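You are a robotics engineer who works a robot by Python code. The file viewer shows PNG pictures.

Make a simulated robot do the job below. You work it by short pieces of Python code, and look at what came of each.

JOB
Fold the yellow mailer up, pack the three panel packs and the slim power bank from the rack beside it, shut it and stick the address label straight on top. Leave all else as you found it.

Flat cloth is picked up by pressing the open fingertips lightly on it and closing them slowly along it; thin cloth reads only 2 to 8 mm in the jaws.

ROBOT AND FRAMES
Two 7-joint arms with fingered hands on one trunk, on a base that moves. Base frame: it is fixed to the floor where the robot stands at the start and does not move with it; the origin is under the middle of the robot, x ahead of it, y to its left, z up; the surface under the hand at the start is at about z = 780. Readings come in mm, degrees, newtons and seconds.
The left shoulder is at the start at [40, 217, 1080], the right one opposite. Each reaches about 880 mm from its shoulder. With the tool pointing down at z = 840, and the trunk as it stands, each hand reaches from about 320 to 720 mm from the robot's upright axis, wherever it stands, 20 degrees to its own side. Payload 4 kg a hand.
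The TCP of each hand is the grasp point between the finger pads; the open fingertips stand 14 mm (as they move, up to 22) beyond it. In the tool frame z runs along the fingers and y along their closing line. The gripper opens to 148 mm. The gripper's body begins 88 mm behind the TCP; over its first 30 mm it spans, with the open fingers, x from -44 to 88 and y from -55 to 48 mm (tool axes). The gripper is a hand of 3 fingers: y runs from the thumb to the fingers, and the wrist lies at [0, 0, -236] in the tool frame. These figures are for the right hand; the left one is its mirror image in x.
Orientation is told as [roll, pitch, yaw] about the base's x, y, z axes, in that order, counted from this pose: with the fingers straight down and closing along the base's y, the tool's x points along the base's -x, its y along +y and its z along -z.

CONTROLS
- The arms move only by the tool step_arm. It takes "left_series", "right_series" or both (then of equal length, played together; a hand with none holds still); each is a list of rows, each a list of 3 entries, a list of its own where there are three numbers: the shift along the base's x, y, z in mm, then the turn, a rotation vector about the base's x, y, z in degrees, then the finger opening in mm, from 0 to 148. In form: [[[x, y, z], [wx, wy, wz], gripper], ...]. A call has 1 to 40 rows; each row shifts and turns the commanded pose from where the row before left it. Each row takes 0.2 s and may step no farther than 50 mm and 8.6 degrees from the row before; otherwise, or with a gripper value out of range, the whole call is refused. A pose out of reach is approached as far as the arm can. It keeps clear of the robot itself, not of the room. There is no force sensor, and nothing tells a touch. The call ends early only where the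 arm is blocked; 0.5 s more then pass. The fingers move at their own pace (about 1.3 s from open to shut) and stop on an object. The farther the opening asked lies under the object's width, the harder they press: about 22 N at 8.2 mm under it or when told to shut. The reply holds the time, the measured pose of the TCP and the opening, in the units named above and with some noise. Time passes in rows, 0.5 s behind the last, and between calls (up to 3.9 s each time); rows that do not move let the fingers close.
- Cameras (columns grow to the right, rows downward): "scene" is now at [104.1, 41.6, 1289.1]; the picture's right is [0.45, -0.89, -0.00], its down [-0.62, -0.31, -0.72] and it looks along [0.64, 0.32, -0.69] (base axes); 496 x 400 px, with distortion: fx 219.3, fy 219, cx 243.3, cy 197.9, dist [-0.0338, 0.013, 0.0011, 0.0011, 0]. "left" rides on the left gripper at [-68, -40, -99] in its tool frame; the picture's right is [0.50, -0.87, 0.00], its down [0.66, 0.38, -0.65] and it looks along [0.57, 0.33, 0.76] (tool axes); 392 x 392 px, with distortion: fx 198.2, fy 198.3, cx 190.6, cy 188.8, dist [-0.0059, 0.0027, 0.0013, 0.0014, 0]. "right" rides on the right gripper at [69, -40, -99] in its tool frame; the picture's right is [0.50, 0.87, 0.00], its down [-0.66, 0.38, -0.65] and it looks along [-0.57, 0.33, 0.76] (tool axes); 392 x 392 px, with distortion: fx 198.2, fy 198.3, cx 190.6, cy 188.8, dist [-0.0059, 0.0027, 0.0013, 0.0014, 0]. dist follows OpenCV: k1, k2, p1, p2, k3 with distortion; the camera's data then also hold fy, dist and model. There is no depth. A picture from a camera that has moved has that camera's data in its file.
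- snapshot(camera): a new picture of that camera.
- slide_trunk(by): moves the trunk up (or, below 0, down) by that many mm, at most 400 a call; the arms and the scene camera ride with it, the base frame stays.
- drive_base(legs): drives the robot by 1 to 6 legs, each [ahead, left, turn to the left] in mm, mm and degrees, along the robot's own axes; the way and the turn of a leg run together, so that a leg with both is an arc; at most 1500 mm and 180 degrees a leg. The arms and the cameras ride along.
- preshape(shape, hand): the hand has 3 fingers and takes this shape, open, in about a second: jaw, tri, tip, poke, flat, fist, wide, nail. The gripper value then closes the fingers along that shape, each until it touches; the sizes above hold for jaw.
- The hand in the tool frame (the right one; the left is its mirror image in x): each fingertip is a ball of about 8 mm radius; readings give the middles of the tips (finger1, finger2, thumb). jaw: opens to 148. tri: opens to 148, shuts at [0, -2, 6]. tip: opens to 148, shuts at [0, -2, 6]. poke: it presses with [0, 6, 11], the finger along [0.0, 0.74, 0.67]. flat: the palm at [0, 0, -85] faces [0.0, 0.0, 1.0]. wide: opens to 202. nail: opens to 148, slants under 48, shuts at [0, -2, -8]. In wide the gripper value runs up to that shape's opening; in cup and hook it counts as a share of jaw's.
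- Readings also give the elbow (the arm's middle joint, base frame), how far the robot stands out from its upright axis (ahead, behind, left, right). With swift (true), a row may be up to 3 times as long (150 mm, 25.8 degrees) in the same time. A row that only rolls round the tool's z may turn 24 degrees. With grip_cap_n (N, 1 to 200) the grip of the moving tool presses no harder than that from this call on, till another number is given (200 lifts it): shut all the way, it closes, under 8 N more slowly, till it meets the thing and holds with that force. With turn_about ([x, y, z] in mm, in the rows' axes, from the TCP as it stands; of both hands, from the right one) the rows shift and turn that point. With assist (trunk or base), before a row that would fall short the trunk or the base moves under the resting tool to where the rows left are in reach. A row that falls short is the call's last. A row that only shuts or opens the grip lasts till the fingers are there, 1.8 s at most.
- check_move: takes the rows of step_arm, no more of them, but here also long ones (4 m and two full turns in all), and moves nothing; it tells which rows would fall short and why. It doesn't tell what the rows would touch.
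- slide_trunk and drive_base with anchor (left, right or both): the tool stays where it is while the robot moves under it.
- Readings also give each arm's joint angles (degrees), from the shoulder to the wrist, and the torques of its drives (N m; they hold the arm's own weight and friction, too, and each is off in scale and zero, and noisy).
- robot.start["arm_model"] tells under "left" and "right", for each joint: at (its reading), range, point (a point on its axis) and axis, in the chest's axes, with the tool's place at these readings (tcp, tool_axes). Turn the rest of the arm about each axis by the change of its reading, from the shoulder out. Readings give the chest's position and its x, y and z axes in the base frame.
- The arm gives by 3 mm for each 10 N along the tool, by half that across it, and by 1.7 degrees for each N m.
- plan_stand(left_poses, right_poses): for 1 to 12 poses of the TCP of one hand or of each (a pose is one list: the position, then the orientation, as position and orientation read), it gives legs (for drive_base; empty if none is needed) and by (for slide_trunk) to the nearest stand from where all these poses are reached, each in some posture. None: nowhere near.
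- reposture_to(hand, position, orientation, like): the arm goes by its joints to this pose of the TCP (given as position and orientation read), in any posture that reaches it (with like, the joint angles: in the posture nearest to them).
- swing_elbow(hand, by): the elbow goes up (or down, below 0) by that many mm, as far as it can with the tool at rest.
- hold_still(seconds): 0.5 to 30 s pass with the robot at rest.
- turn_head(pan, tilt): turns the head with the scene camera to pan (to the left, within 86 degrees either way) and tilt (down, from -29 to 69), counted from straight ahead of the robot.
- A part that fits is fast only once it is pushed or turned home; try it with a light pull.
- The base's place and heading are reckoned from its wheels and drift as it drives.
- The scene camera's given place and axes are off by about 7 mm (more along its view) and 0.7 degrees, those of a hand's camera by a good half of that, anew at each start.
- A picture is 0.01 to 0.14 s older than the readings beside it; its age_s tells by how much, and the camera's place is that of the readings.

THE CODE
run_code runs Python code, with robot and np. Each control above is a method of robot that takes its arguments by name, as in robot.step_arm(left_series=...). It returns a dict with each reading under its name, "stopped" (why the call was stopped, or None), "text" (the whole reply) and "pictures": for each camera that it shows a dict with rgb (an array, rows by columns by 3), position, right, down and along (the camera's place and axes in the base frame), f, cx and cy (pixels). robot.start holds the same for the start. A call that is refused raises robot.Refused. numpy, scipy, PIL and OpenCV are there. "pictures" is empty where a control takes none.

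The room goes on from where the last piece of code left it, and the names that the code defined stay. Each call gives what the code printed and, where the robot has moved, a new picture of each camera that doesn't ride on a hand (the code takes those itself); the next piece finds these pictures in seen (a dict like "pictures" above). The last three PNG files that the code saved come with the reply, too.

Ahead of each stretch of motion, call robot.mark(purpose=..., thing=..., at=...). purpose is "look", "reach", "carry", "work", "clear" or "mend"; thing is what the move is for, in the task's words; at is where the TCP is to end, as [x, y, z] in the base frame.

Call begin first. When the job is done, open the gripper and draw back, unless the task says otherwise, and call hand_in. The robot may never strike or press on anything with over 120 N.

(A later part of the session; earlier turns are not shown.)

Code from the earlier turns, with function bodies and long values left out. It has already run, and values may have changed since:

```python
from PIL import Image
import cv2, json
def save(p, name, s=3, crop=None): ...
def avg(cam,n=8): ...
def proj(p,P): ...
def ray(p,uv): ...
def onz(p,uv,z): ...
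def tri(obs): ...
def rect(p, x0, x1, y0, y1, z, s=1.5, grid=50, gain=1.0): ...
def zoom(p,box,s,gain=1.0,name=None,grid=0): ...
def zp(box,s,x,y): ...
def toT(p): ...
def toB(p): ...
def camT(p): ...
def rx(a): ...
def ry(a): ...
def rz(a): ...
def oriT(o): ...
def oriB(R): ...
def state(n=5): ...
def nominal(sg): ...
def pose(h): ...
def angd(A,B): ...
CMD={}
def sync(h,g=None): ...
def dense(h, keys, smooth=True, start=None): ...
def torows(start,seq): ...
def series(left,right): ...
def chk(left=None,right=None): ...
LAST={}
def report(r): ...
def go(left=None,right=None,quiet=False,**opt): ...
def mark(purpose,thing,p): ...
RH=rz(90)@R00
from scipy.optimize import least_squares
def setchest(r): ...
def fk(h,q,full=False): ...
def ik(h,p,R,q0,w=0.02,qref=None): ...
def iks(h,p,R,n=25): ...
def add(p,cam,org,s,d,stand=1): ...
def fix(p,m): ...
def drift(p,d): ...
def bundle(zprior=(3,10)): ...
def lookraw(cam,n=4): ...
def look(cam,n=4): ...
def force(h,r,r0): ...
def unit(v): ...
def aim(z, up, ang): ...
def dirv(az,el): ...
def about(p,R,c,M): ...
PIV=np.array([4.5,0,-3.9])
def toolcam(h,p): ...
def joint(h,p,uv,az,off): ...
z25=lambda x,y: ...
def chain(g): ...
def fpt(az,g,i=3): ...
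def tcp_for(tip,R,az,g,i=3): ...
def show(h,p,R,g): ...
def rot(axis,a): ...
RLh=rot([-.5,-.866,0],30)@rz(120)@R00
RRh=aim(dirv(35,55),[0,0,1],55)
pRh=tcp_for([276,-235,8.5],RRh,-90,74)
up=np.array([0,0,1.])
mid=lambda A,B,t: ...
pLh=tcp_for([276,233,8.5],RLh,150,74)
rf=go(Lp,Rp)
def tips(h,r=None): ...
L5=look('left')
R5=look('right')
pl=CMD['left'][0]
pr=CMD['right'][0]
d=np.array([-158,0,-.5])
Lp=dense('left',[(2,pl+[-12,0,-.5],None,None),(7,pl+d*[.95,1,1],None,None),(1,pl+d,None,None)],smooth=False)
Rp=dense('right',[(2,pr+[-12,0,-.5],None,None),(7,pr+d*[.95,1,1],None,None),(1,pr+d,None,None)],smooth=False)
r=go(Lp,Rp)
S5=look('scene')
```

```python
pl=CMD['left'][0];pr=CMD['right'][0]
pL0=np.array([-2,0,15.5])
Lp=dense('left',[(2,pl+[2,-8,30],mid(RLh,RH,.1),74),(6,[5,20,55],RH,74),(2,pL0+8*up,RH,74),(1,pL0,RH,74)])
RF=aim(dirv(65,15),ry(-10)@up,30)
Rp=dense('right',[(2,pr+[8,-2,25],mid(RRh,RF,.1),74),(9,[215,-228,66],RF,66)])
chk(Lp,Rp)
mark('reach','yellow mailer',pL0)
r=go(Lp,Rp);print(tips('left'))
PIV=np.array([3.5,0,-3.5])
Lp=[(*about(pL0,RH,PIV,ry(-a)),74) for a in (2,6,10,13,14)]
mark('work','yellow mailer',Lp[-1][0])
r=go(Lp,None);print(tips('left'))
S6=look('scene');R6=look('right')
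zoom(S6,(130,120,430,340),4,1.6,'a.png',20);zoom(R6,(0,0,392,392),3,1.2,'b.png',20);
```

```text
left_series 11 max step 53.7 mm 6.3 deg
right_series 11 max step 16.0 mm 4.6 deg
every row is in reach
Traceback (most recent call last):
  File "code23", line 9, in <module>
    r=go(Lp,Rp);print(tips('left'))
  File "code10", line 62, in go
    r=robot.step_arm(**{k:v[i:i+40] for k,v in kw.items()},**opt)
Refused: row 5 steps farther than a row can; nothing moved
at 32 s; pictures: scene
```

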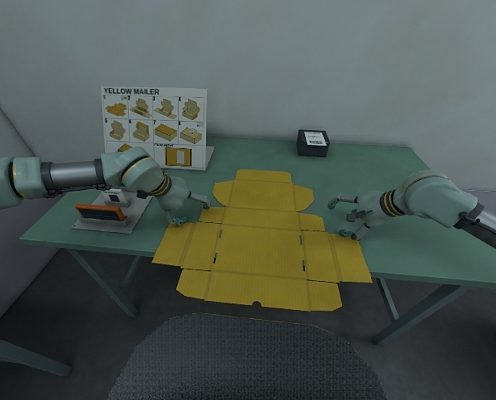

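```python
def subdiv(left,right,mx=46,ma=8.2):
    n=max(len(left or []),len(right or []));seqs={h:(list(s)+[s[-1]]*(n-len(s))) for h,s in (('left',left),('right',right)) if s}
    out={h:[] for h in seqs};prev={h:CMD[h] for h in seqs}
    for i in range(n):
        k=max(int(np.ceil(max(np.linalg.norm(s[i][0]-prev[h][0])/mx,np.linalg.norm(angd(s[i][1],prev[h][1]))/ma,1e-6))) for h,s in seqs.items())
        for h,s in seqs.items():
            for j in range(1,k+1):
                t=j/k;out[h].append((prev[h][0]*(1-t)+np.array(s[i][0])*t,mid(prev[h][1],s[i][1],t),prev[h][2]*(1-t)+s[i][2]*t))
            prev[h]=s[i]
    return out.get('left'),out.get('right')
_go=go
def go(left=None,right=None,**k): return _go(*subdiv(left,right),**k)
Lp=dense('left',[(2,pl+[2,-8,30],mid(RLh,RH,.1),74),(8,[5,20,55],RH,74),(2,pL0+8*up,RH,74),(1,pL0,RH,74)])
r=go(Lp,Rp);print(tips('left'))
PIV=np.array([3.5,0,-3.5])
Lp=[(*about(pL0,RH,PIV,ry(-a)),74) for a in (2,6,10,13,14)]
mark('work','yellow mailer',Lp[-1][0])
r=go(Lp,None);print(tips('left'))
S6=look('scene');R6=look('right')
zoom(S6,(130,120,430,340),4,1.6,'a.png',20);zoom(R6,(0,0,392,392),3,1.2,'b.png',20);
```

```text
t 36.1 stopped: None
left at [-4.1 -2.7 17.8] err [-2.1 -2.7  2.3] rot err [-0.1 -0.   0.1] gap 73.8 
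   tips [[-39.1, 23.5, 6.0], [39.5, 23.8, 5.7], [0.2, -44.2, 5.9]] 
   q [97.9, 11.4, -108.2, 105.3, -111.7, 85.2, 67.5] tau [17.15, 0.37, 5.72, -0.57, -0.27, -0.13, 0.07] elbow [-31.6 264.2 339.4]
right at [ 211.5 -229.8   68.4] err [-3.5 -1.8  2.4] rot err [-0.   0.  -0.1] gap 65.7 
   tips [[35.0, 20.0, 6.4], [-34.7, 20.2, 6.3], [0.3, -41.4, 6.4]] 
   q [47.2, 43.2, -37.6, 66.5, 143.9, -70.0, -6.2] tau [15.06, 6.22, 5.21, 3.03, 0.78, 0.33, -0.01] elbow [-167.4 -445.9  129.4]
[[-27.6  36.4  11.7]
 [-27.8 -42.2  12.2]
 [ 40.1  -2.8  12. ]]
t 37.8 stopped: None
left at [-9.7 -0.2 15.6] err [-3.3 -0.2  2. ] rot err [0.  0.  0.2] gap 74.0 
   tips [[-38.0, 21.5, 5.3], [38.9, 22.2, 4.9], [0.2, -44.2, 5.9]] 
   q [100.1, 9.8, -111.8, 117.4, -129.4, 85.4, 85.9] tau [16.69, -0.01, 4.99, -0.27, -0.22, 0.08, 0.13] elbow [-28.1 256.1 351.2]
right at [ 211.7 -229.8   68.3] err [-3.3 -1.8  2.3] rot err [-0.   0.  -0.2] gap 65.7 
   tips [[35.0, 20.0, 6.4], [-34.7, 20.2, 6.3], [0.3, -41.4, 6.4]] 
   q [47.3, 43.1, -37.6, 66.5, 143.9, -70.0, -6.2] tau [14.18, 7.04, 4.53, 3.5, 0.89, 0.42, -0.07] elbow [-167.4 -445.9  129.4]
[[-29.5  37.7   5.2]
 [-29.9 -39.2   5.4]
 [ 34.6  -0.3  20.5]]
at 38 s; pictures: scene, a.png, b.png
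```

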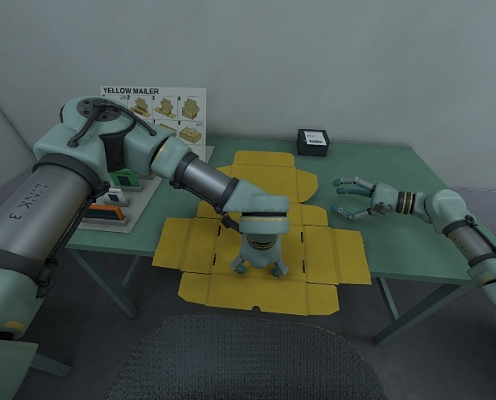

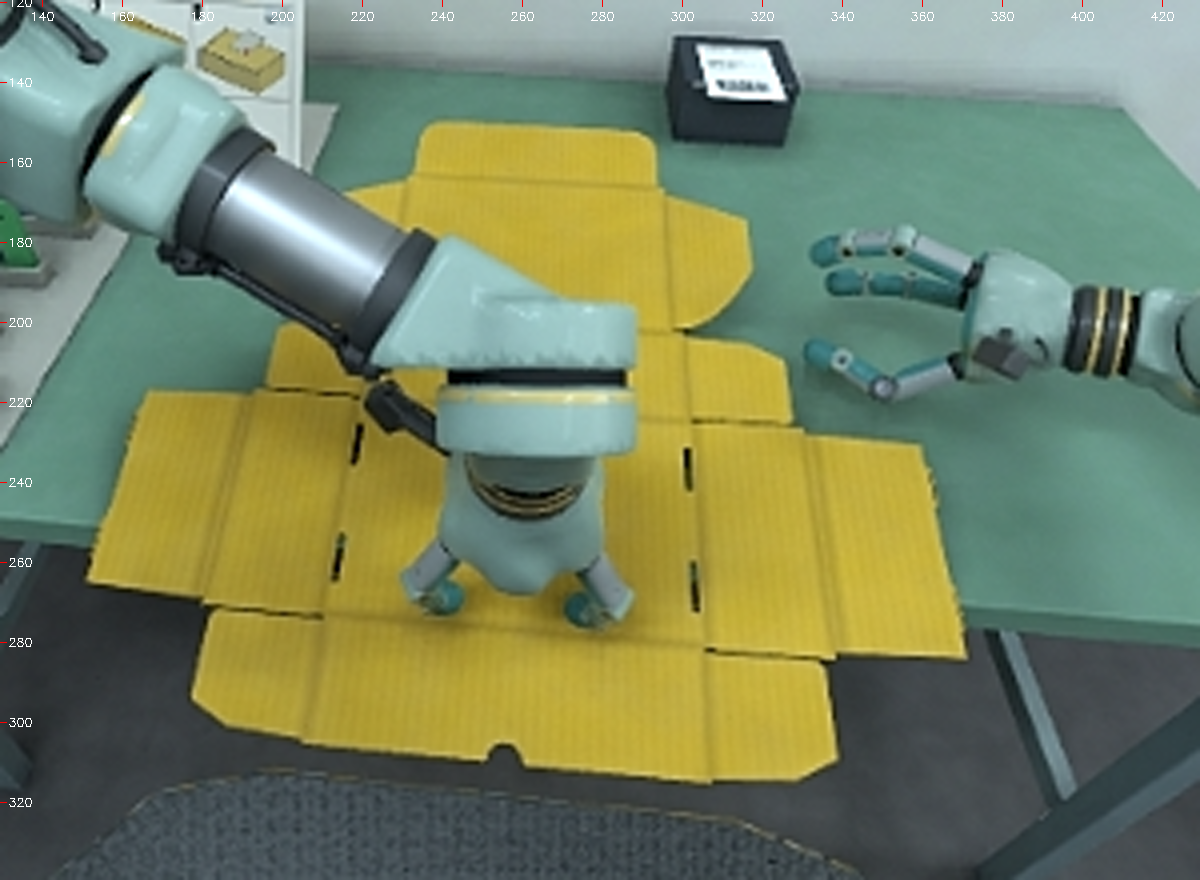

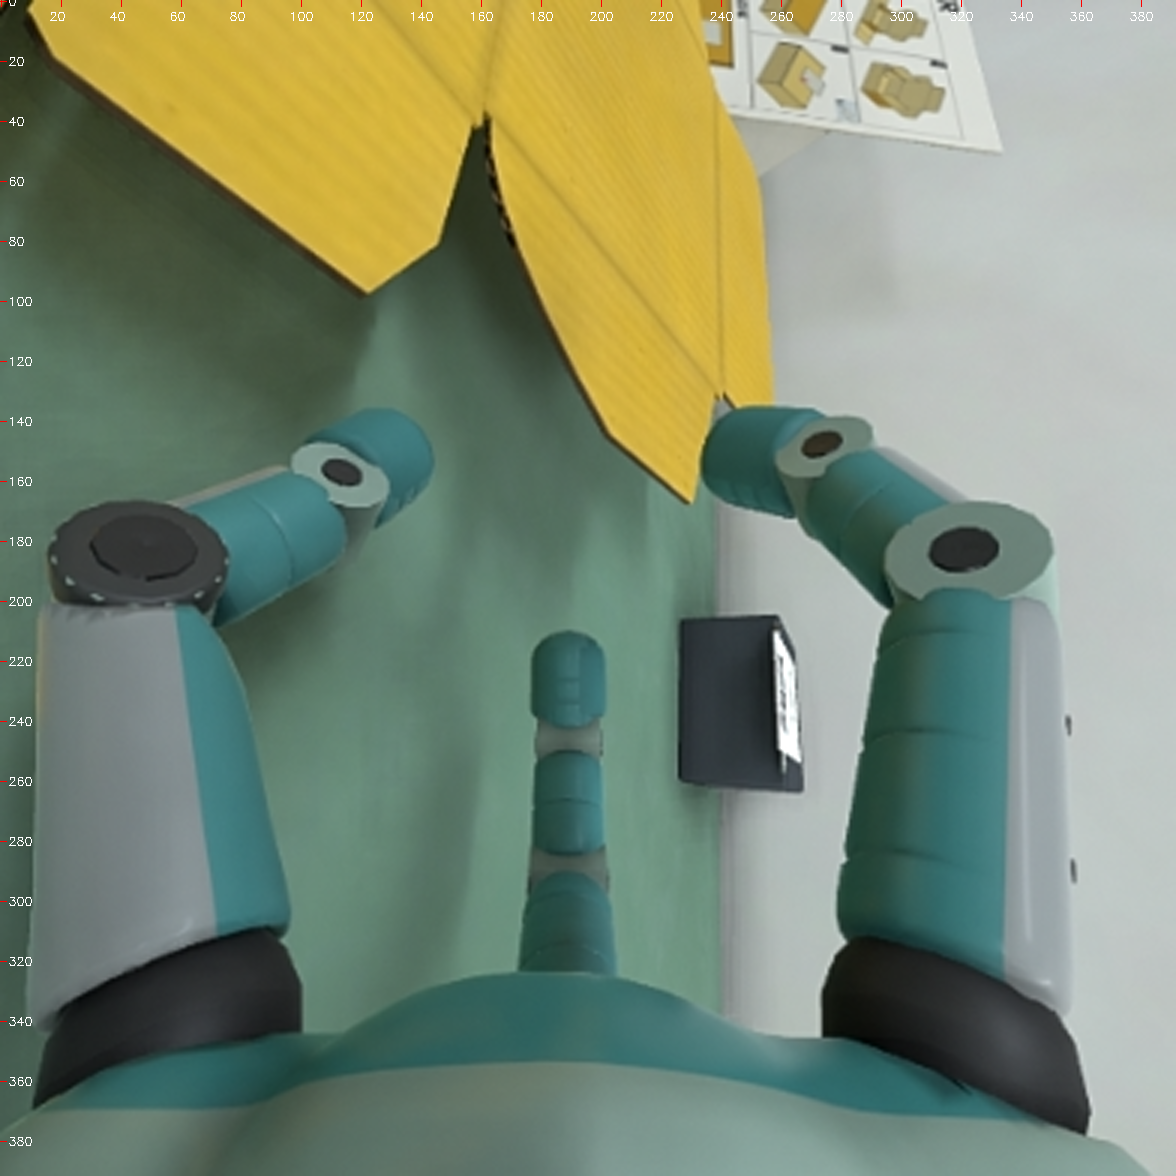

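```python
A_,B_,H_=76.7,118.3,75.
def panels():
    P={}
    P['base']=(None,None,None,[(-A_,-B_),(-A_,B_),(A_,B_),(A_,-B_)])
    for nm,s in (('F',-1),('B',1)):
        P[nm]=('base',(s*A_,0),(0,-s,0),[(s*A_,-115.5),(s*A_,115.5),(s*(A_+H_),115.5),(s*(A_+H_),-115.5)])
        for sd,t in (('L',1),('R',-1)):
            P['e'+nm+sd]=(nm,(0,t*115.5),(t,0,0),[(s*(A_+x),t*y) for x,y in ((2,115.5),(2,186),(5,189),(57,189),(69,163),(73,115.5))])
    x0=A_+H_
    P['lid']=('B',(x0,0),(0,-1,0),[(x0,-108.5),(x0,108.5),(x0+148,108.5),(x0+148,-108.5)])
    P['tuck']=('lid',(x0+148,0),(0,-1,0),[(x0+148+x,y) for x,y in ((0,-104.5),(0,104.5),(56,104.5),(66,100),(70,90),(70,-90),(66,-100),(56,-104.5))])
    for sd,t in (('L',1),('R',-1)):
        P['w'+sd]=('lid',(0,t*108.5),(t,0,0),[(x0+x,t*y) for x,y in ((1,108.5),(5,125),(15,141),(35,157),(66,174.5),(118,174.5),(143,108.5))])
        P['o'+sd]=('base',(0,t*B_),(t,0,0),[(-77,t*B_),(77,t*B_),(77,t*194.5),(-77,t*194.5)])
        P['s'+sd]=('o'+sd,(0,t*194.5),(t,0,0),[(-74,t*194.5),(74,t*194.5),(74,t*202),(-74,t*202)])
        P['i'+sd]=('s'+sd,(0,t*202),(t,0,0),[(-73.5,t*202),(73.5,t*202),(70.5,t*274.3),(-70.5,t*274.3)])
    return P
PN=panels()
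BX=dict(x=39.5,y=-.5,z=2.5,yaw=0.,pitch=0.,roll=0.,**{k:0. for k in PN if k!='base'})
def frames(b):
    F={'base':(rz(b['yaw'])@ry(-b['pitch'])@rx(b['roll']),np.array([b['x'],b['y'],b['z']]))}
    for k,(par,c,ax,poly) in PN.items():
        if par is None: continue
        R,t=F[par];M=rot(ax,b[k]);c=np.array([c[0],c[1],0.]);F[k]=(R@M,R@(c-M@c)+t)
    return F
def pt(b,k,xy,F=None):
    R,t=(F or frames(b))[k];return R@np.array([xy[0],xy[1],xy[2] if len(xy)>2 else 0.])+t
def vert(b,k,i,F=None): return pt(b,k,PN[k][3][i],F)
SLOT={'sFR':(-40.3,-114),'sBR':(40.3,-114),'sFL':(-40.3,114),'sBL':(40.3,114)}
def overlay(p,b,box,s,gain=1.0,name=None,only=None,grid=20):
    im=zoom(p,box,s,gain,None,grid).copy();F=frames(b)
    for k in PN:
        if only and k not in only: continue
        poly=[vert(b,k,i,F) for i in range(len(PN[k][3]))];pts=[]
        for i in range(len(poly)):
            pts+=[poly[i]*(1-t)+poly[(i+1)%len(poly)]*t for t in np.linspace(0,1,9)]
        uv=proj(p,pts);q=((uv-box[:2]+.5)*s-.5)
        for i in range(len(q)-1):
            if abs(uv[i]).max()<900 and abs(uv[i+1]).max()<900:
                cv2.line(im,tuple(np.round(q[i]*8).astype(int).tolist()),tuple(np.round(q[i+1]*8).astype(int).tolist()),(255,0,255),1,cv2.LINE_AA,3)
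    if name: Image.fromarray(im).save(name)
    return im
def fit(b,free,obs,pri=None):
    # obs: (picture, panel, vertex index or xy, uv)
    def f(x):
        c=dict(b);c.update(zip(free,x));F=frames(c);res=[]
        for p,k,i,uv in obs:
            X=vert(c,k,i,F) if isinstance(i,int) else pt(c,k,i,F)
            res+=list(proj(p,X)[0]-uv)
        return np.r_[res,[(v-b[k])/(pri or {}).get(k,60) for k,v in zip(free,x)]]
    s=least_squares(f,[b[k] for k in free],loss='soft_l1');c=dict(b);c.update(zip(free,s.x))
    print({k:round(float(c[k]),1) for k in free},'rms %.2f'%np.sqrt(np.mean(s.fun[:2*len(obs)]**2)));return c
def O(p,org,s,lst): return [(p,k,i,np.array(zp(org,s,*uv))) for k,i,uv in lst]
b=dict(BX);b.update(pitch=14,z=12)
obs=O(S6,(130,120),4,[('iL',3,(87,582)),('iL',2,(147,391)),('iR',3,(967,658)),('iR',2,(921,446)),('eFR',3,(838,758)),('eFL',3,(191,694)),('wR',5,(748,220)),('wR',4,(752,269)),('lid',0,(672,331)),('lid',3,(664,187)),('lid',2,(408,175)),('eBR',3,(786,360)),('base',SLOT['sBR'],(688,469)),('base',SLOT['sFR'],(695,586)),('base',SLOT['sFL'],(338,557)),('base',SLOT['sBL'],(357,444))])
obs+=O(R6,(0,0),3,[('eBR',3,(370,291)),('eBR',4,(439,245)),('wR',4,(608,428)),('wR',5,(692,501)),('wR',0,(489,113))])
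b=fit(b,['x','y','z','yaw','pitch','B','lid','wR','eBR','F'],obs)
overlay(S6,b,(130,120,430,340),4,1.6,'a.png');overlay(R6,b,(0,0,392,392),3,1.2,'b.png')
print(pt(b,'wR',(A_+H_+70,-125)),vert(b,'wR',4),vert(b,'wR',5),vert(b,'eBR',3),pt(b,'base',(A_,0)))
```

```text
{'x': 35.2, 'y': -0.5, 'z': 10.1, 'yaw': 0.5, 'pitch': 13.9, 'B': -0.9, 'lid': 0.4, 'wR': -0.7, 'eBR': 0.9, 'F': 3.3} rms 0.59
[ 252.  -123.6   61.2] [ 248.7 -173.1   59.7] [ 299.3 -172.6   71.7] [ 166.6 -188.3   42.4] [109.6   0.2  28.4]
at 38 s; pictures: a.png, b.png
```

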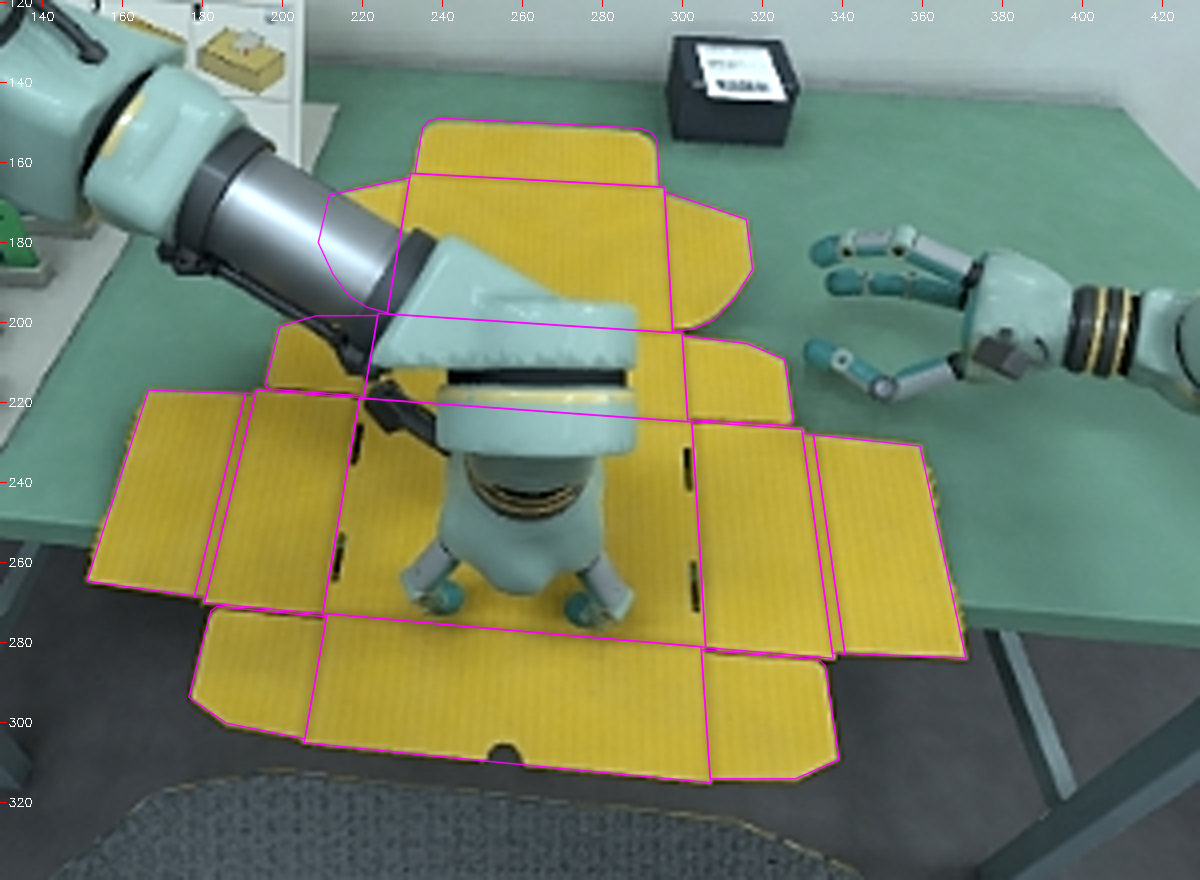

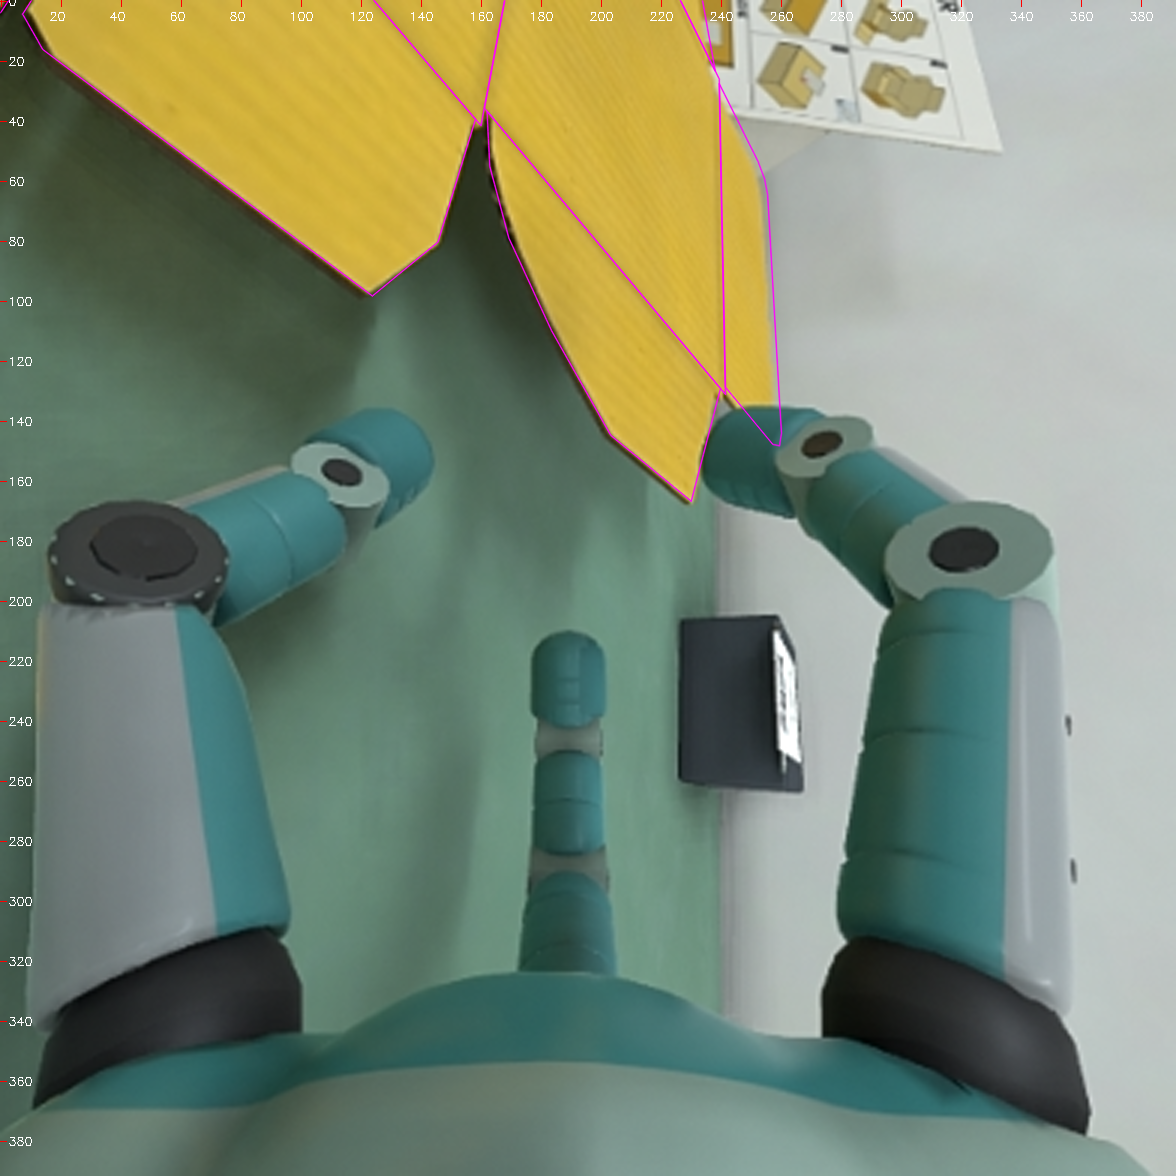

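```python
def spheres(h,p,R,g):
    L=[];sg=1 if h=='right' else -1
    for az in (30,150,-90):
        c=[fpt(az,g,i) for i in range(4)]
        for i,(r0,r1) in enumerate(((11,11),(11,9.5),(9.5,9))):
            for t in np.linspace(0,1,5)[(1 if i else 0):]: L.append((c[i]*(1-t)+c[i+1]*t,r0*(1-t)+r1*t,'f%d_%s'%(az,('prox','mid','tip')[i])))
    for a in range(0,360,30):
        e=np.array([np.cos(np.radians(a)),np.sin(np.radians(a)),0])
        L+=[(e*33+[0,0,-102],16,'body'),(e*30+[0,0,-128],17,'body')]
    L+=[(np.array([0,0,-100.]),15,'palm'),(np.array([0,0,-155.]),38,'body'),(np.array([0,0,-185.]),36,'flange'),(np.array([0,0,-215.]),48,'wrist'),(np.array([0,0,-240.]),58,'wrist')]
    L+=[(np.array([sg*76,-44,-109.]),21,'cam'),(np.array([sg*55,-32,-118.]),10,'cam'),(np.array([sg*72,-42,-140.]),10,'cam')]
    return np.array([p+R@c for c,_,_ in L]),np.array([r for _,r,_ in L]),[n for _,_,n in L]
def polydist(Q,poly):
    poly=np.array(poly,float);d=np.full(len(Q),1e9);ins=np.zeros(len(Q),bool)
    for i in range(len(poly)):
        a,c=poly[i],poly[(i+1)%len(poly)];t=np.clip((Q[:,:2]-a)@(c-a)/((c-a)@(c-a)),0,1)
        d=np.minimum(d,np.linalg.norm(Q[:,:2]-a-t[:,None]*(c-a),axis=1))
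        if a[1]!=c[1]: ins^=((a[1]>Q[:,1])!=(c[1]>Q[:,1]))&(Q[:,0]<(c[0]-a[0])*(Q[:,1]-a[1])/(c[1]-a[1])+a[0])
    d[ins]=0;return np.hypot(d,Q[:,2]+1.2)-1.2
def clear(h,p,R,g,b,lim=12,skip=(),pr=True,tag=''):
    C,rad,nm=spheres(h,np.array(p,float),R,g);F=frames(b);out={}
    for k in PN:
        if k in skip: continue
        Rk,t=F[k];d=polydist((C-t)@Rk,PN[k][3])-rad;i=d.argmin()
        if d[i]<lim: out[k]='%s %.0f'%(nm[i],d[i])
    d=np.where(C[:,0]>2,C[:,2],np.hypot(2-C[:,0],np.maximum(C[:,2],0)))-rad;i=d.argmin()
    if d[i]<lim: out['table']='%s %.0f'%(nm[i],d[i])
    if pr: print(tag,h,np.round(p),out)
    return out
sync('right')
gF=26
pin=np.array([248,-133,54.])
Rp=dense('right',[(2,[226,-195,55],RF,62),(3,pin,RF,44),(1,pin,RF,gF)])
for s in Rp: clear('right',*s,b)
# holder
RL2=aim(dirv(-20,45),up,-90);gL2=30
bb=dict(BX);bb.update(x=37,yaw=.5)
tipmid=np.array([29,5,11.5]);pL2=tipmid-RL2@(fpt(30,gL2)+fpt(150,gL2))/2
show('left',pL2,RL2,gL2)
for a in (110,120,125,130): bb['B']=a;clear('left',pL2,RL2,gL2,bb,25,tag=a)
Lp=dense('left',[(2,CMD['left'][0]+[2,0,18],None,70),(5,pL2+[0,0,25],RL2,gL2),(3,pL2-4*up,RL2,gL2)])
chk(Lp,Rp)
```

```text
right [ 219. -213.   60.] {}
 right [ 226. -195.   55.] {'eBR': 'f-90_mid 12'}
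 right [ 235. -171.   54.] {'eBR': 'f-90_prox 4', 'wR': 'f-90_tip 11'}
 right [ 244. -145.   54.] {'eBR': 'f-90_prox 0', 'wR': 'f-90_tip 8'}
 right [ 248. -133.   54.] {'eBR': 'f-90_prox 0', 'wR': 'f-90_mid 6'}
 right [ 248. -133.   54.] {'eBR': 'f-90_prox 3', 'lid': 'f30_tip 9', 'wR': 'f30_tip 2'}
  finger 30 [ 22.2 -13.7  11.5] [  2.6 -19.3  18.3] [-27.8 -21.6  35.8] [-52.4   0.5  76.6]
  finger 150 [35.8 23.7 11.5] [24.4 40.6 18.3] [ 2.6 61.9 35.8] [-30.5  60.7  76.6]
  finger -90 [51.9 -3.3 35.9] [50.1 -2.7 57.3] [38.5  1.6 90.2] [ -4.6  17.2 115.8]
  cam [ 11.4  83.8 127.8] wrist [-124.2   60.7  190.8]
110 left [33.  4. 24.] {'base': 'f150_tip 0', 'F': 'f30_mid 24', 'table': 'f150_tip 2'}
120 left [33.  4. 24.] {'base': 'f150_tip 0', 'F': 'f30_mid 24', 'B': 'f-90_mid 19', 'lid': 'cam -1', 'wL': 'cam 5', 'table': 'f150_tip 2'}
125 left [33.  4. 24.] {'base': 'f150_tip 0', 'F': 'f30_mid 24', 'B': 'f-90_mid 12', 'lid': 'cam -15', 'tuck': 'cam 23', 'wL': 'cam -4', 'table': 'f150_tip 2'}
130 left [33.  4. 24.] {'base': 'f150_tip 0', 'F': 'f30_mid 24', 'B': 'f-90_mid 6', 'lid': 'cam -15', 'tuck': 'wrist 3', 'wL': 'cam -4', 'table': 'f150_tip 2'}
left_series 10 max step 14.0 mm 7.4 deg
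right_series 10 max step 27.2 mm 0.1 deg
left hand would fall short: row 7, 9, 10 (row 7: joint 5 at its end (1 is at the shoulder); short by 3.0 mm and 6.0 degrees; another posture of the arm reaches the last pose; with assist the robot looks for a place from which the rows are in reach)
at 38 s; pictures: scene
```

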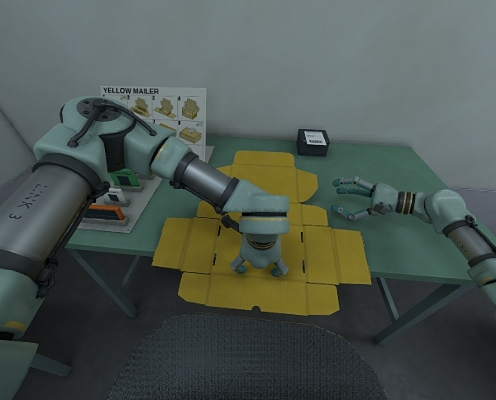

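```python
def chkq(left=None,right=None):
    kw,n=series(left,right)
    if n>40:
        idx=np.unique(np.round(np.linspace(0,n-1,40)).astype(int))
        f=lambda s:[ (list(s)+[s[-1]]*n)[i] for i in idx] if s else None
        kw,_=series(f(left),f(right))
    t=robot.check_move(**kw)['text'];return ' '.join(l for l in t.split('\n') if 'fingertips at the last' not in l)
def maxfold(p,R,g):
    for a in range(100,150,2):
        bb['B']=a;o=clear('left',p,R,g,bb,2,skip=('base','F','eFL','eFR','oL','oR','sL','iL'),pr=False);o.pop('table',None)
        if o: return a,o
for az in (0,-20,-40):
  for el in (45,55):
    for ang,(f1,f2) in ((-90,(30,150)),(150,(30,-90)),(30,(150,-90))):
        R=aim(dirv(az,el),up,ang);p=np.array([29,5,11.5])-R@(fpt(f1,gL2)+fpt(f2,gL2))/2
        Lp=dense('left',[(2,CMD['left'][0]+[2,0,18],None,70),(12,p+[0,0,25],R,gL2),(3,p-4*up,R,gL2)])
        print(az,el,ang,'turn %.0f'%np.linalg.norm(angd(R,CMD['left'][1])),maxfold(p,R,gL2),chkq(Lp)[:130])
```

```text
0 45 -90 turn 31 (124, {'lid': 'f-90_prox 2'}) every row is in reach
0 45 150 turn 122 (124, {'lid': 'f150_prox 2'}) every row is in reach
0 45 30 turn 122 (124, {'lid': 'f30_prox 2'}) left hand would fall short: row 11, 12, 13, 14, 15, 16, 17 (row 11: joint 5, 7 at its end (1 is at the shoulder); short by 2.0 mm 
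0 55 -90 turn 21 (120, {'lid': 'f-90_prox -0'}) every row is in reach
0 55 150 turn 121 (120, {'lid': 'f150_prox -0'}) every row is in reach
0 55 30 turn 121 (120, {'lid': 'f30_prox -0'}) left hand would fall short: row 13, 14, 15, 16, 17 (row 13: joint 5, 7 at its end (1 is at the shoulder); short by 1.0 mm and 10.0
-20 45 -90 turn 37 (120, {'lid': 'cam -1'}) left hand would fall short: row 16, 17 (row 16: joint 5 at its end (1 is at the shoulder); short by 10.0 mm and 0.0 degrees; anoth
-20 45 150 turn 140 (126, {'lid': 'f150_prox -2'}) left hand would fall short: row 13, 14, 15, 16, 17 (row 13: joint 5 at its end (1 is at the shoulder); short by 1.0 mm and 8.0 deg
-20 45 30 turn 105 (126, {'lid': 'f30_prox -2'}) left hand would fall short: row 12, 13, 14, 15, 16, 17 (row 12: joint 5, 7 at its end (1 is at the shoulder); short by 1.0 mm and 
-20 55 -90 turn 29 (112, {'lid': 'cam 0'}) every row is in reach
-20 55 150 turn 139 (120, {'lid': 'f150_prox 1'}) every row is in reach
-20 55 30 turn 103 (120, {'lid': 'f30_prox 1'}) left hand would fall short: row 14, 16 (row 14: joint 5, 7 at its end (1 is at the shoulder); short by 1.0 mm and 5.0 degrees; ano
-40 45 -90 turn 50 (110, {'lid': 'cam -2'}) left hand would fall short: row 13, 14, 15, 16, 17 (row 13: joint 5 at its end (1 is at the shoulder); short by 1.0 mm and 3.0 deg
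-40 45 150 turn 158 (126, {'lid': 'f150_prox -0', 'tuck': 'wrist 1'}) left hand would fall short: row 11, 12, 13, 14, 15, 16, 17 (row 11: joint 5 at its end (1 is at the shoulder); short by 3.0 mm and
-40 45 30 turn 89 (126, {'lid': 'f30_prox -0', 'tuck': 'wrist 1'}) left hand would fall short: row 14, 16 (row 14: joint 5, 7 at its end (1 is at the shoulder); short by 2.0 mm and 4.0 degrees; ano
-40 55 -90 turn 45 (102, {'lid': 'cam 1'}) every row is in reach
-40 55 150 turn 158 (120, {'tuck': 'wrist -7'}) every row is in reach
-40 55 30 turn 86 (120, {'tuck': 'wrist -7'}) every row is in reach
at 38 s; pictures: scene
```

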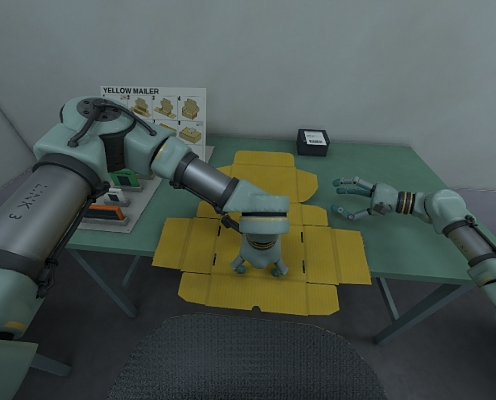

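```python
EY=np.array([0,1.,0])
def fork(c,th,rr,y,al,be,g,shift=0):
    t=np.radians(th);er=np.array([np.cos(t),0,np.sin(t)]);n=np.array([-np.sin(t),0,np.cos(t)])
    al,be=np.radians(al),np.radians(be)
    R=aim(np.cos(be)*(np.cos(al)*EY+np.sin(al)*er)-np.sin(be)*n,n,30)
    P=np.array([c[0],y,c[1]])+rr*er+(shift-1.2)*n
    return P-R@((fpt(30,g)+(fpt(150,g)+fpt(-90,g))/2)/2),R,g
c0=pt(b,'base',(A_,0))[[0,2]]
f0=fork(c0,13.2,156,-126,25,15,gF);f1=fork(c0,13.2,156,-126,25,15,60)
Rp=dense('right',[(3,f1[0]+[-25,-62,-3],f1[1],62),(3,f1[0],f1[1],50),(1,f0[0],f0[1],gF)])
for s in Rp: clear('right',*s,b)
print(chkq(None,Rp))
mark('reach','yellow mailer lid',f0[0])
r=go(None,Rp)
R7=look('right');overlay(R7,b,(0,0,392,392),2.5,1.2,'b.png')
```

```text
right [ 219. -221.   60.] {}
 right [ 227. -209.   54.] {}
 right [ 235. -195.   52.] {'table': 'f-90_prox 7'}
 right [ 245. -173.   52.] {'table': 'f-90_prox 8'}
 right [ 255. -147.   53.] {'table': 'f-90_prox 10'}
 right [ 260. -133.   55.] {}
 right [ 260. -132.   59.] {'lid': 'f-90_tip 11', 'wR': 'f-90_mid 4'}
every row is in reach
t 40.2 stopped: None
left at [-9.6 -0.7 16.8] err [-3.1 -0.7  3.2] rot err [0.1 0.1 0.1] gap 73.9 
   tips [[-40.0, 22.5, 6.5], [39.4, 22.5, 5.9], [-0.1, -44.5, 6.7]] 
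   q [100.1, 9.5, -111.9, 117.3, -129.4, 85.6, 86.0] tau [16.36, 0.23, 4.38, -0.68, -0.15, 0.05, 0.04] elbow [-25.2 254.4 351. ]
right at [ 258.8 -131.6   59.4] err [-0.9  0.9  0.6] rot err [ 0.1  0.1 -0.1] gap 25.5 
   tips [[17.2, 10.3, 6.2], [-16.8, 9.5, 5.2], [-0.5, -20.6, 6.0]] 
   q [48.9, 29.8, -38.1, 60.2, 137.9, -59.5, -14.6] tau [15.43, 4.19, 3.94, 3.87, 0.75, 0.39, 0.17] elbow [-126.  -377.4  101. ]
at 40 s; pictures: scene, b.png
```

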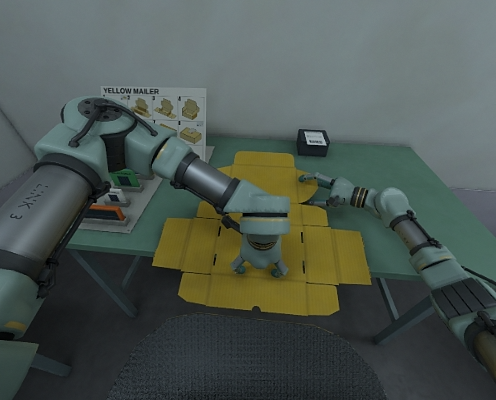

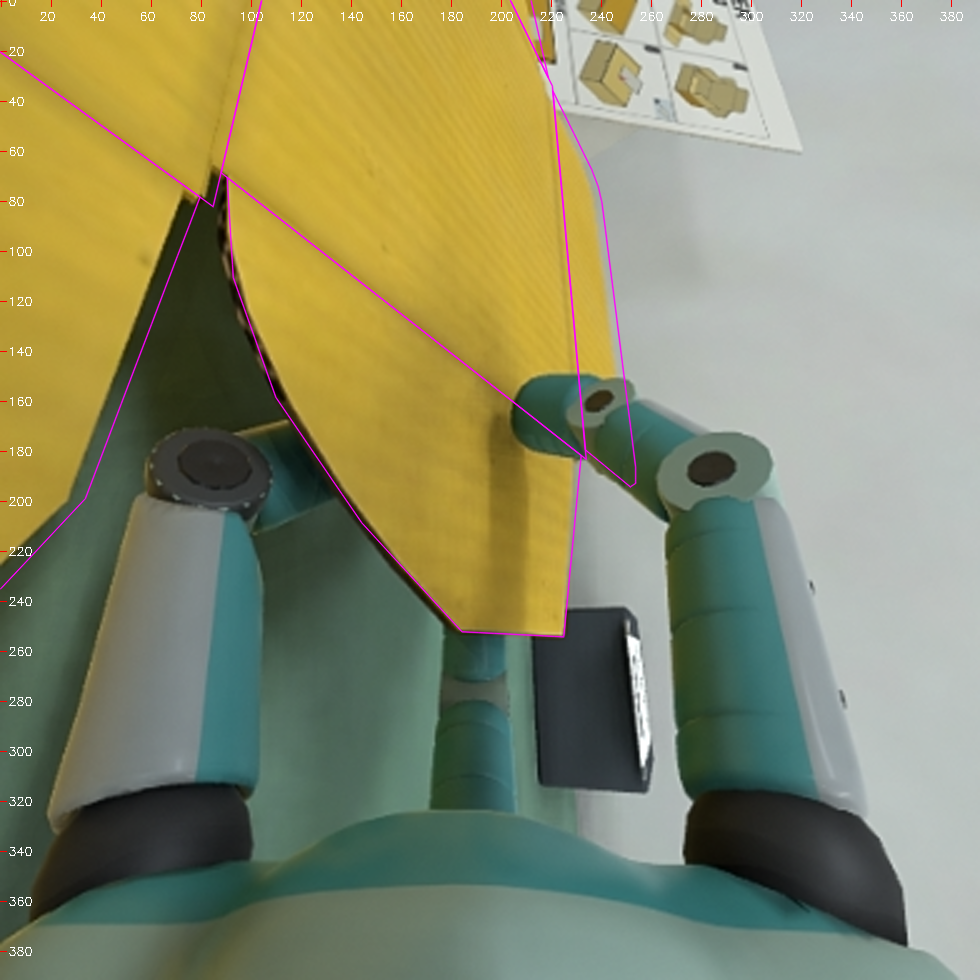

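```python
RL2=aim(dirv(0,45),up,-90);pL2=np.array([33,5,11.5])-RL2@(fpt(30,gL2)+fpt(150,gL2))/2
Lp=dense('left',[(2,CMD['left'][0]+[6,0,16],None,64),(5,pL2+[0,0,22],RL2,gL2),(2,pL2+6*up,RL2,gL2),(3,pL2-5*up,RL2,gL2)])
c1=np.array([113.7,2.5])
def fk_(th,g=gF,rr=156,y=-126,shift=0): return fork(c1,th,rr,y,np.interp(th,[20,90,120],[25,-5,-5]),np.interp(th,[20,90],[15,8]),g,shift)
Rp=[CMD['right']]*8+dense('right',[(4,*fk_(24))])
Rp+= [fk_(t) for t in np.linspace(24,72,8)[1:]]
for t in (24,45,70,90,118): bb['B']=t;clear('right',*fk_(t),bb,tag=t)
print(chkq(Lp,Rp+[fk_(t) for t in np.linspace(72,120,8)[1:]]))
mark('work','yellow mailer back wall',Rp[-1][0])
r=go(Lp,Rp);print(tips('left'))
S7=look('scene');R7=look('right');L7=look('left')
bb['B']=70
overlay(S7,bb,(130,60,430,340),4,1.6,'a.png');overlay(R7,bb,(0,0,392,392),2.5,1.2,'b.png');overlay(L7,bb,(0,0,392,392),2.5,1.0,'c.png');
```

```text
24 right [ 256. -133.   60.] {'lid': 'f-90_tip 11', 'wR': 'f150_tip 5'}
45 right [ 226. -133.  108.] {'lid': 'f30_tip 12', 'wR': 'f150_tip 4'}
70 right [ 172. -133.  147.] {'wR': 'f150_tip 4'}
90 right [ 119. -133.  159.] {'wR': 'f-90_tip 4'}
118 right [  45. -133.  143.] {'lid': 'f30_tip 12', 'wR': 'f-90_tip 4'}
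every row is in reach
t 44.7 stopped: None
left at [36.1  3.8 23.6] err [-0.8 -1.2  4.7] rot err [-0.2 -0.5  0.1] gap 28.7 
   tips [[-17.5, 11.4, 5.7], [18.6, 10.8, 6.7], [0.1, -23.2, 6.2]] 
   q [109.3, -5.7, -133.8, 126.7, -164.2, 93.1, 120.4] tau [10.52, 0.91, 2.37, 1.51, 0.7, -0.7, 0.08] elbow [-40.7 163.5 403.3]
right at [ 166.1 -133.5  147.6] err [-0.8 -0.7 -1.3] rot err [-0.1  0.1 -0. ] gap 23.9 
   tips [[17.2, 10.3, 6.2], [-16.8, 9.5, 5.2], [-0.5, -20.6, 6.0]] 
   q [43.2, 30.5, -20.0, 74.0, 145.8, -85.6, -57.0] tau [15.87, 4.85, 4.21, 4.45, 1.34, 0.38, -0.06] elbow [-148.9 -387.9   86.8]
[[ 32.2  21.2  11.4]
 [ 33.4 -14.9  11.3]
 [ 56.8   3.7  35.8]]
at 45 s; pictures: scene, a.png, b.png, c.png
```

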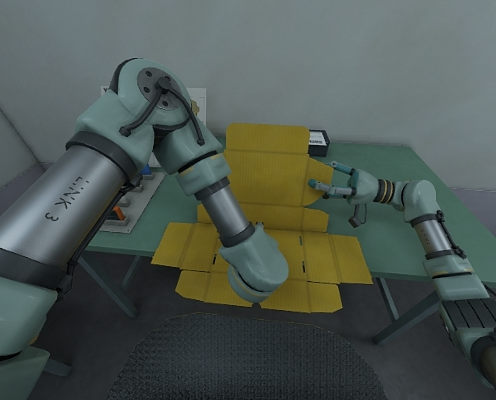

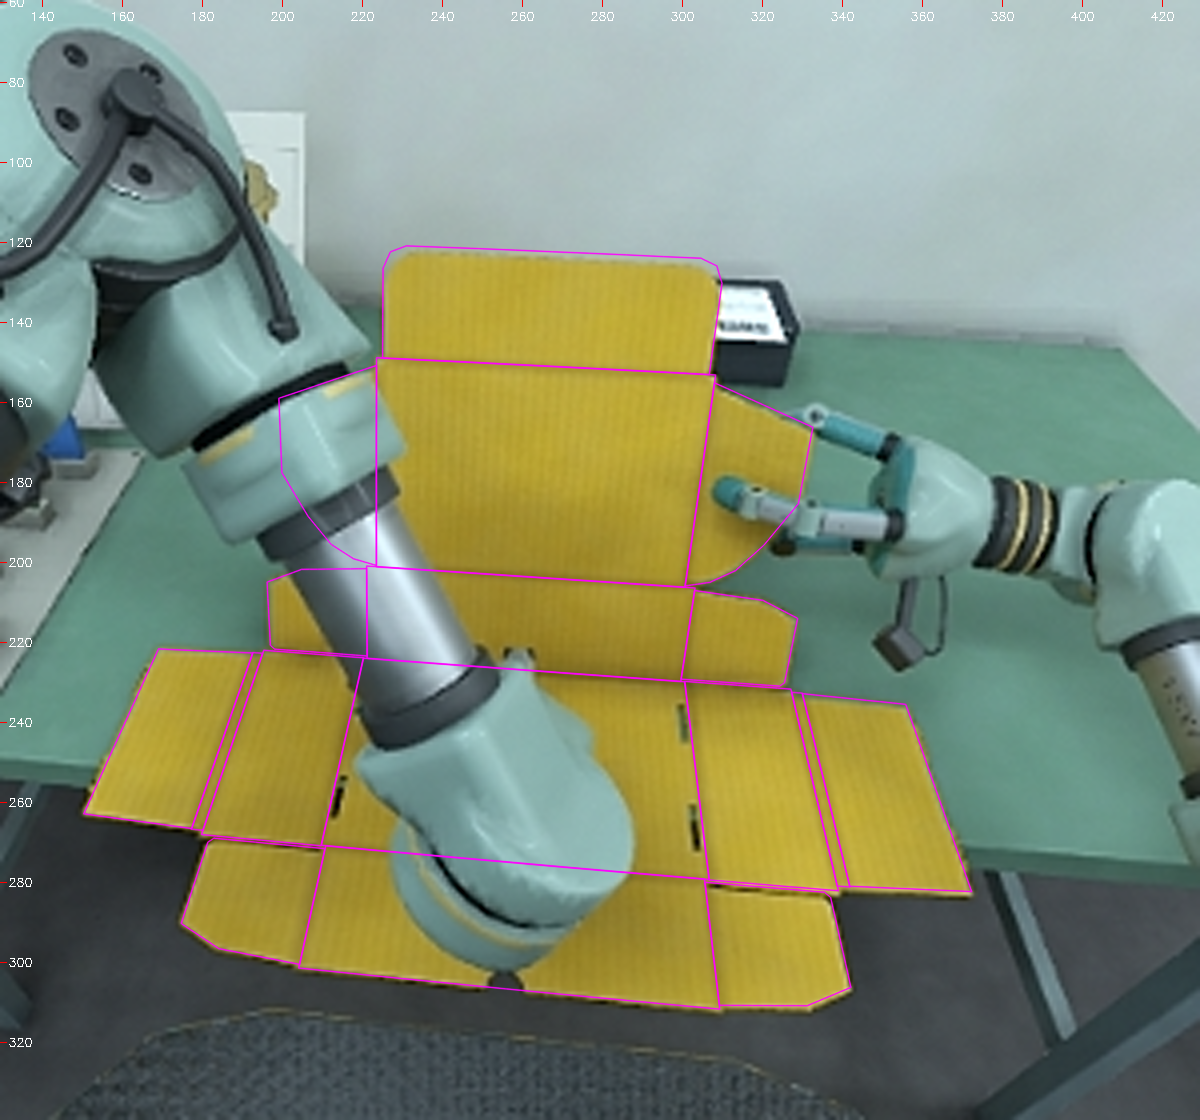

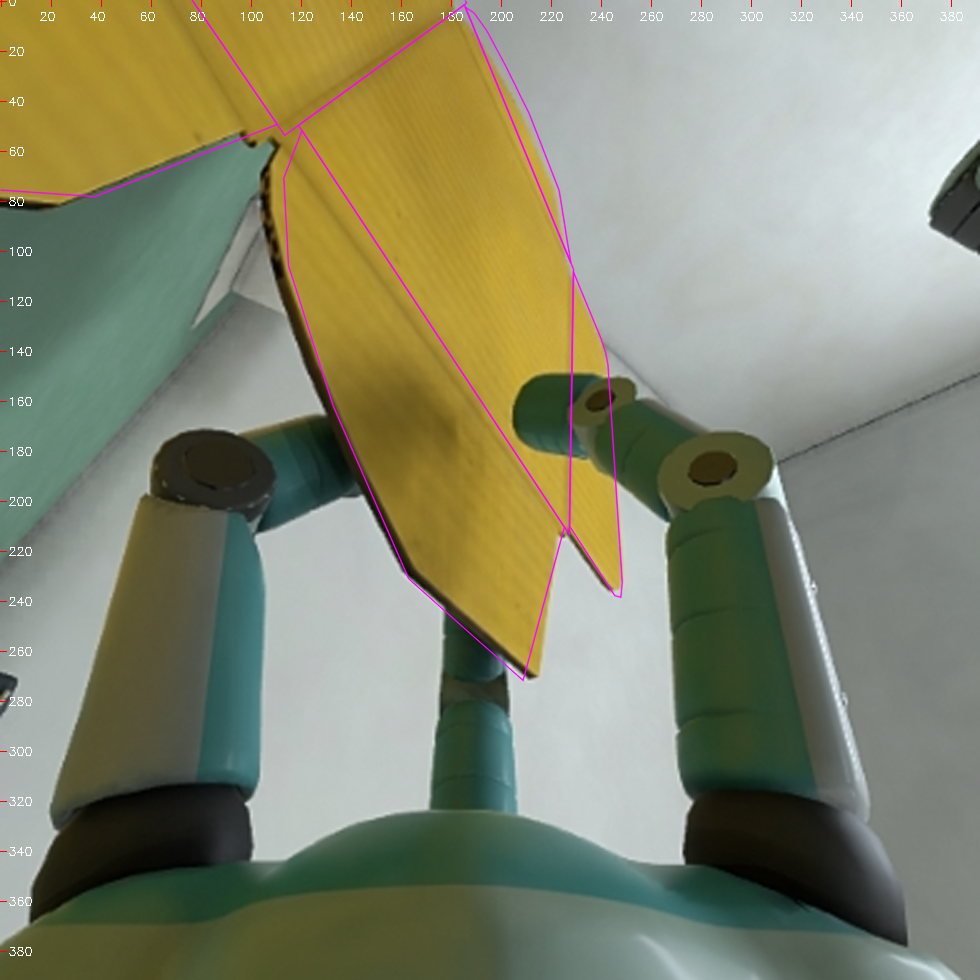

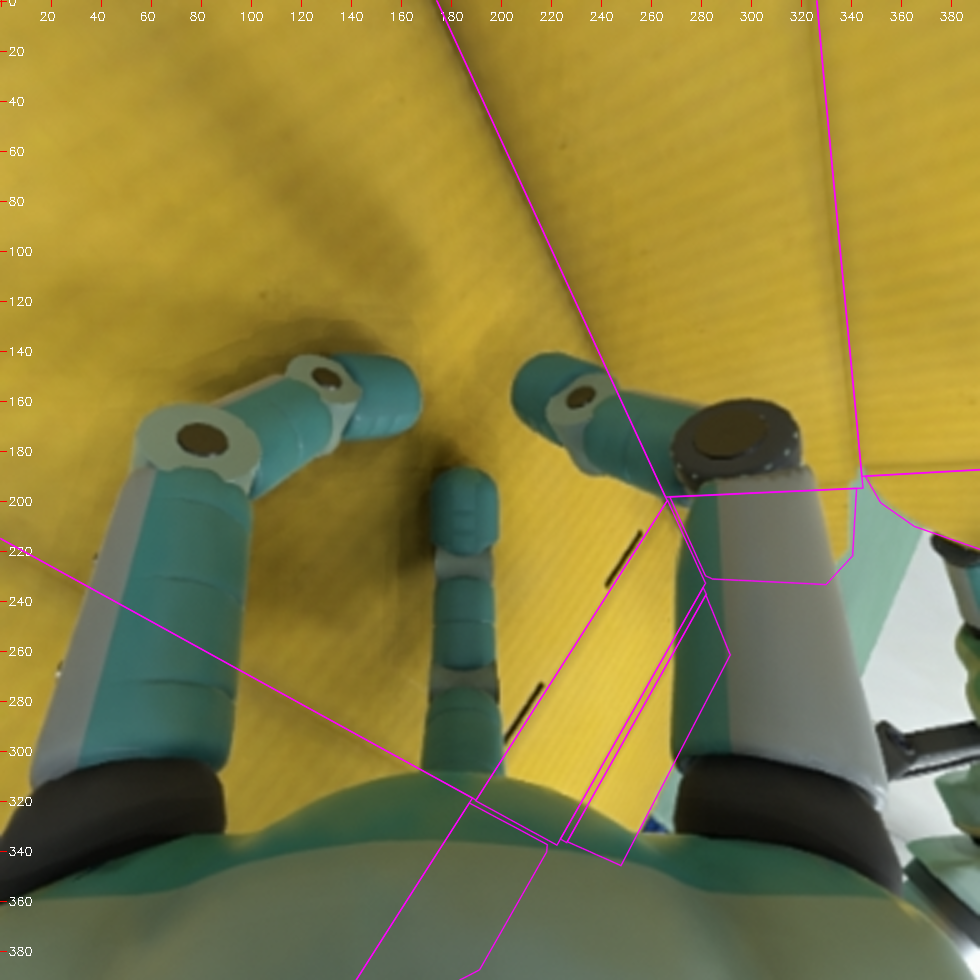

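```python
Rp=[fk_(t) for t in (77,84,91,98,105,111,115)]
mark('work','yellow mailer back wall',Rp[-1][0])
r=go(None,Rp);print(tips('left'))
S8=look('scene',2);R8=look('right',2)
bb['B']=113
overlay(R8,bb,(0,0,392,392),2.5,1.2,'a.png')
def lowshift(g): return (1.5*(8+g/2)-18.5)/2-1.2     # keeps the outer fingers on the plane th
Rp=[fk_(t,g,shift=lowshift(g)) for t,g in ((110,40),(104,55),(98,70),(92,84),(87,90))]
r=go(None,Rp)
S9=look('scene');R9=look('right');bb['B']=90
overlay(S9,bb,(130,60,430,340),4,1.6,'b.png');overlay(R9,bb,(0,0,392,392),2.5,1.2,'c.png');
```

```text
t 47.7 stopped: None
left at [33.9  3.9 25.1] err [-3.  -1.1  6.2] rot err [-0.  -0.5  0.1] gap 30.2 
   tips [[-21.6, 12.7, 6.0], [21.6, 11.8, 6.5], [0.1, -23.2, 6.2]] 
   q [109.3, -5.6, -133.7, 126.6, -164.1, 93.0, 120.3] tau [9.89, 1.28, 1.28, 1.22, 0.65, -0.67, 0.09] elbow [-42.7 161.9 398.9]
right at [  51.8 -133.4  148.3] err [-0.8 -0.7  1.5] rot err [0.1 0.  0.2] gap 25.8 
   tips [[17.2, 10.3, 6.2], [-18.8, 9.9, 6.5], [-0.5, -20.6, 6.0]] 
   q [24.1, 32.1, -5.3, 102.7, 139.1, -84.9, -87.1] tau [10.13, 6.39, 2.84, 3.35, 0.62, 0.36, -0.1] elbow [-232.7 -406.1   27. ]
[[ 29.2  25.5  11.8]
 [ 30.3 -17.7  12.1]
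 [ 54.6   3.8  37.3]]
t 49.4 stopped: None
left at [33.7  3.8 25.1] err [-3.1 -1.2  6.3] rot err [ 0.  -0.5  0.1] gap 30.0 
   tips [[-21.6, 12.7, 6.0], [21.6, 11.8, 6.5], [0.1, -23.2, 6.2]] 
   q [109.3, -5.6, -133.7, 126.7, -164.1, 93.1, 120.3] tau [9.83, 0.56, 1.39, 1.09, 0.66, -0.62, 0.06] elbow [-42.7 161.9 398.9]
right at [ 105.5 -133.8  159.6] err [-0.5  0.  -0.1] rot err [ 0.1 -0.1  0.1] gap 92.2 
   tips [[46.4, 27.0, 6.4], [-47.7, 28.8, 6.1], [0.3, -53.9, 5.9]] 
   q [36.7, 35.6, -17.3, 90.5, 143.1, -83.3, -64.5] tau [13.18, 5.56, 4.26, 3.63, 0.92, 0.53, -0.01] elbow [-187.  -418.6   77.2]
at 49 s; pictures: scene, a.png, b.png, c.png
```

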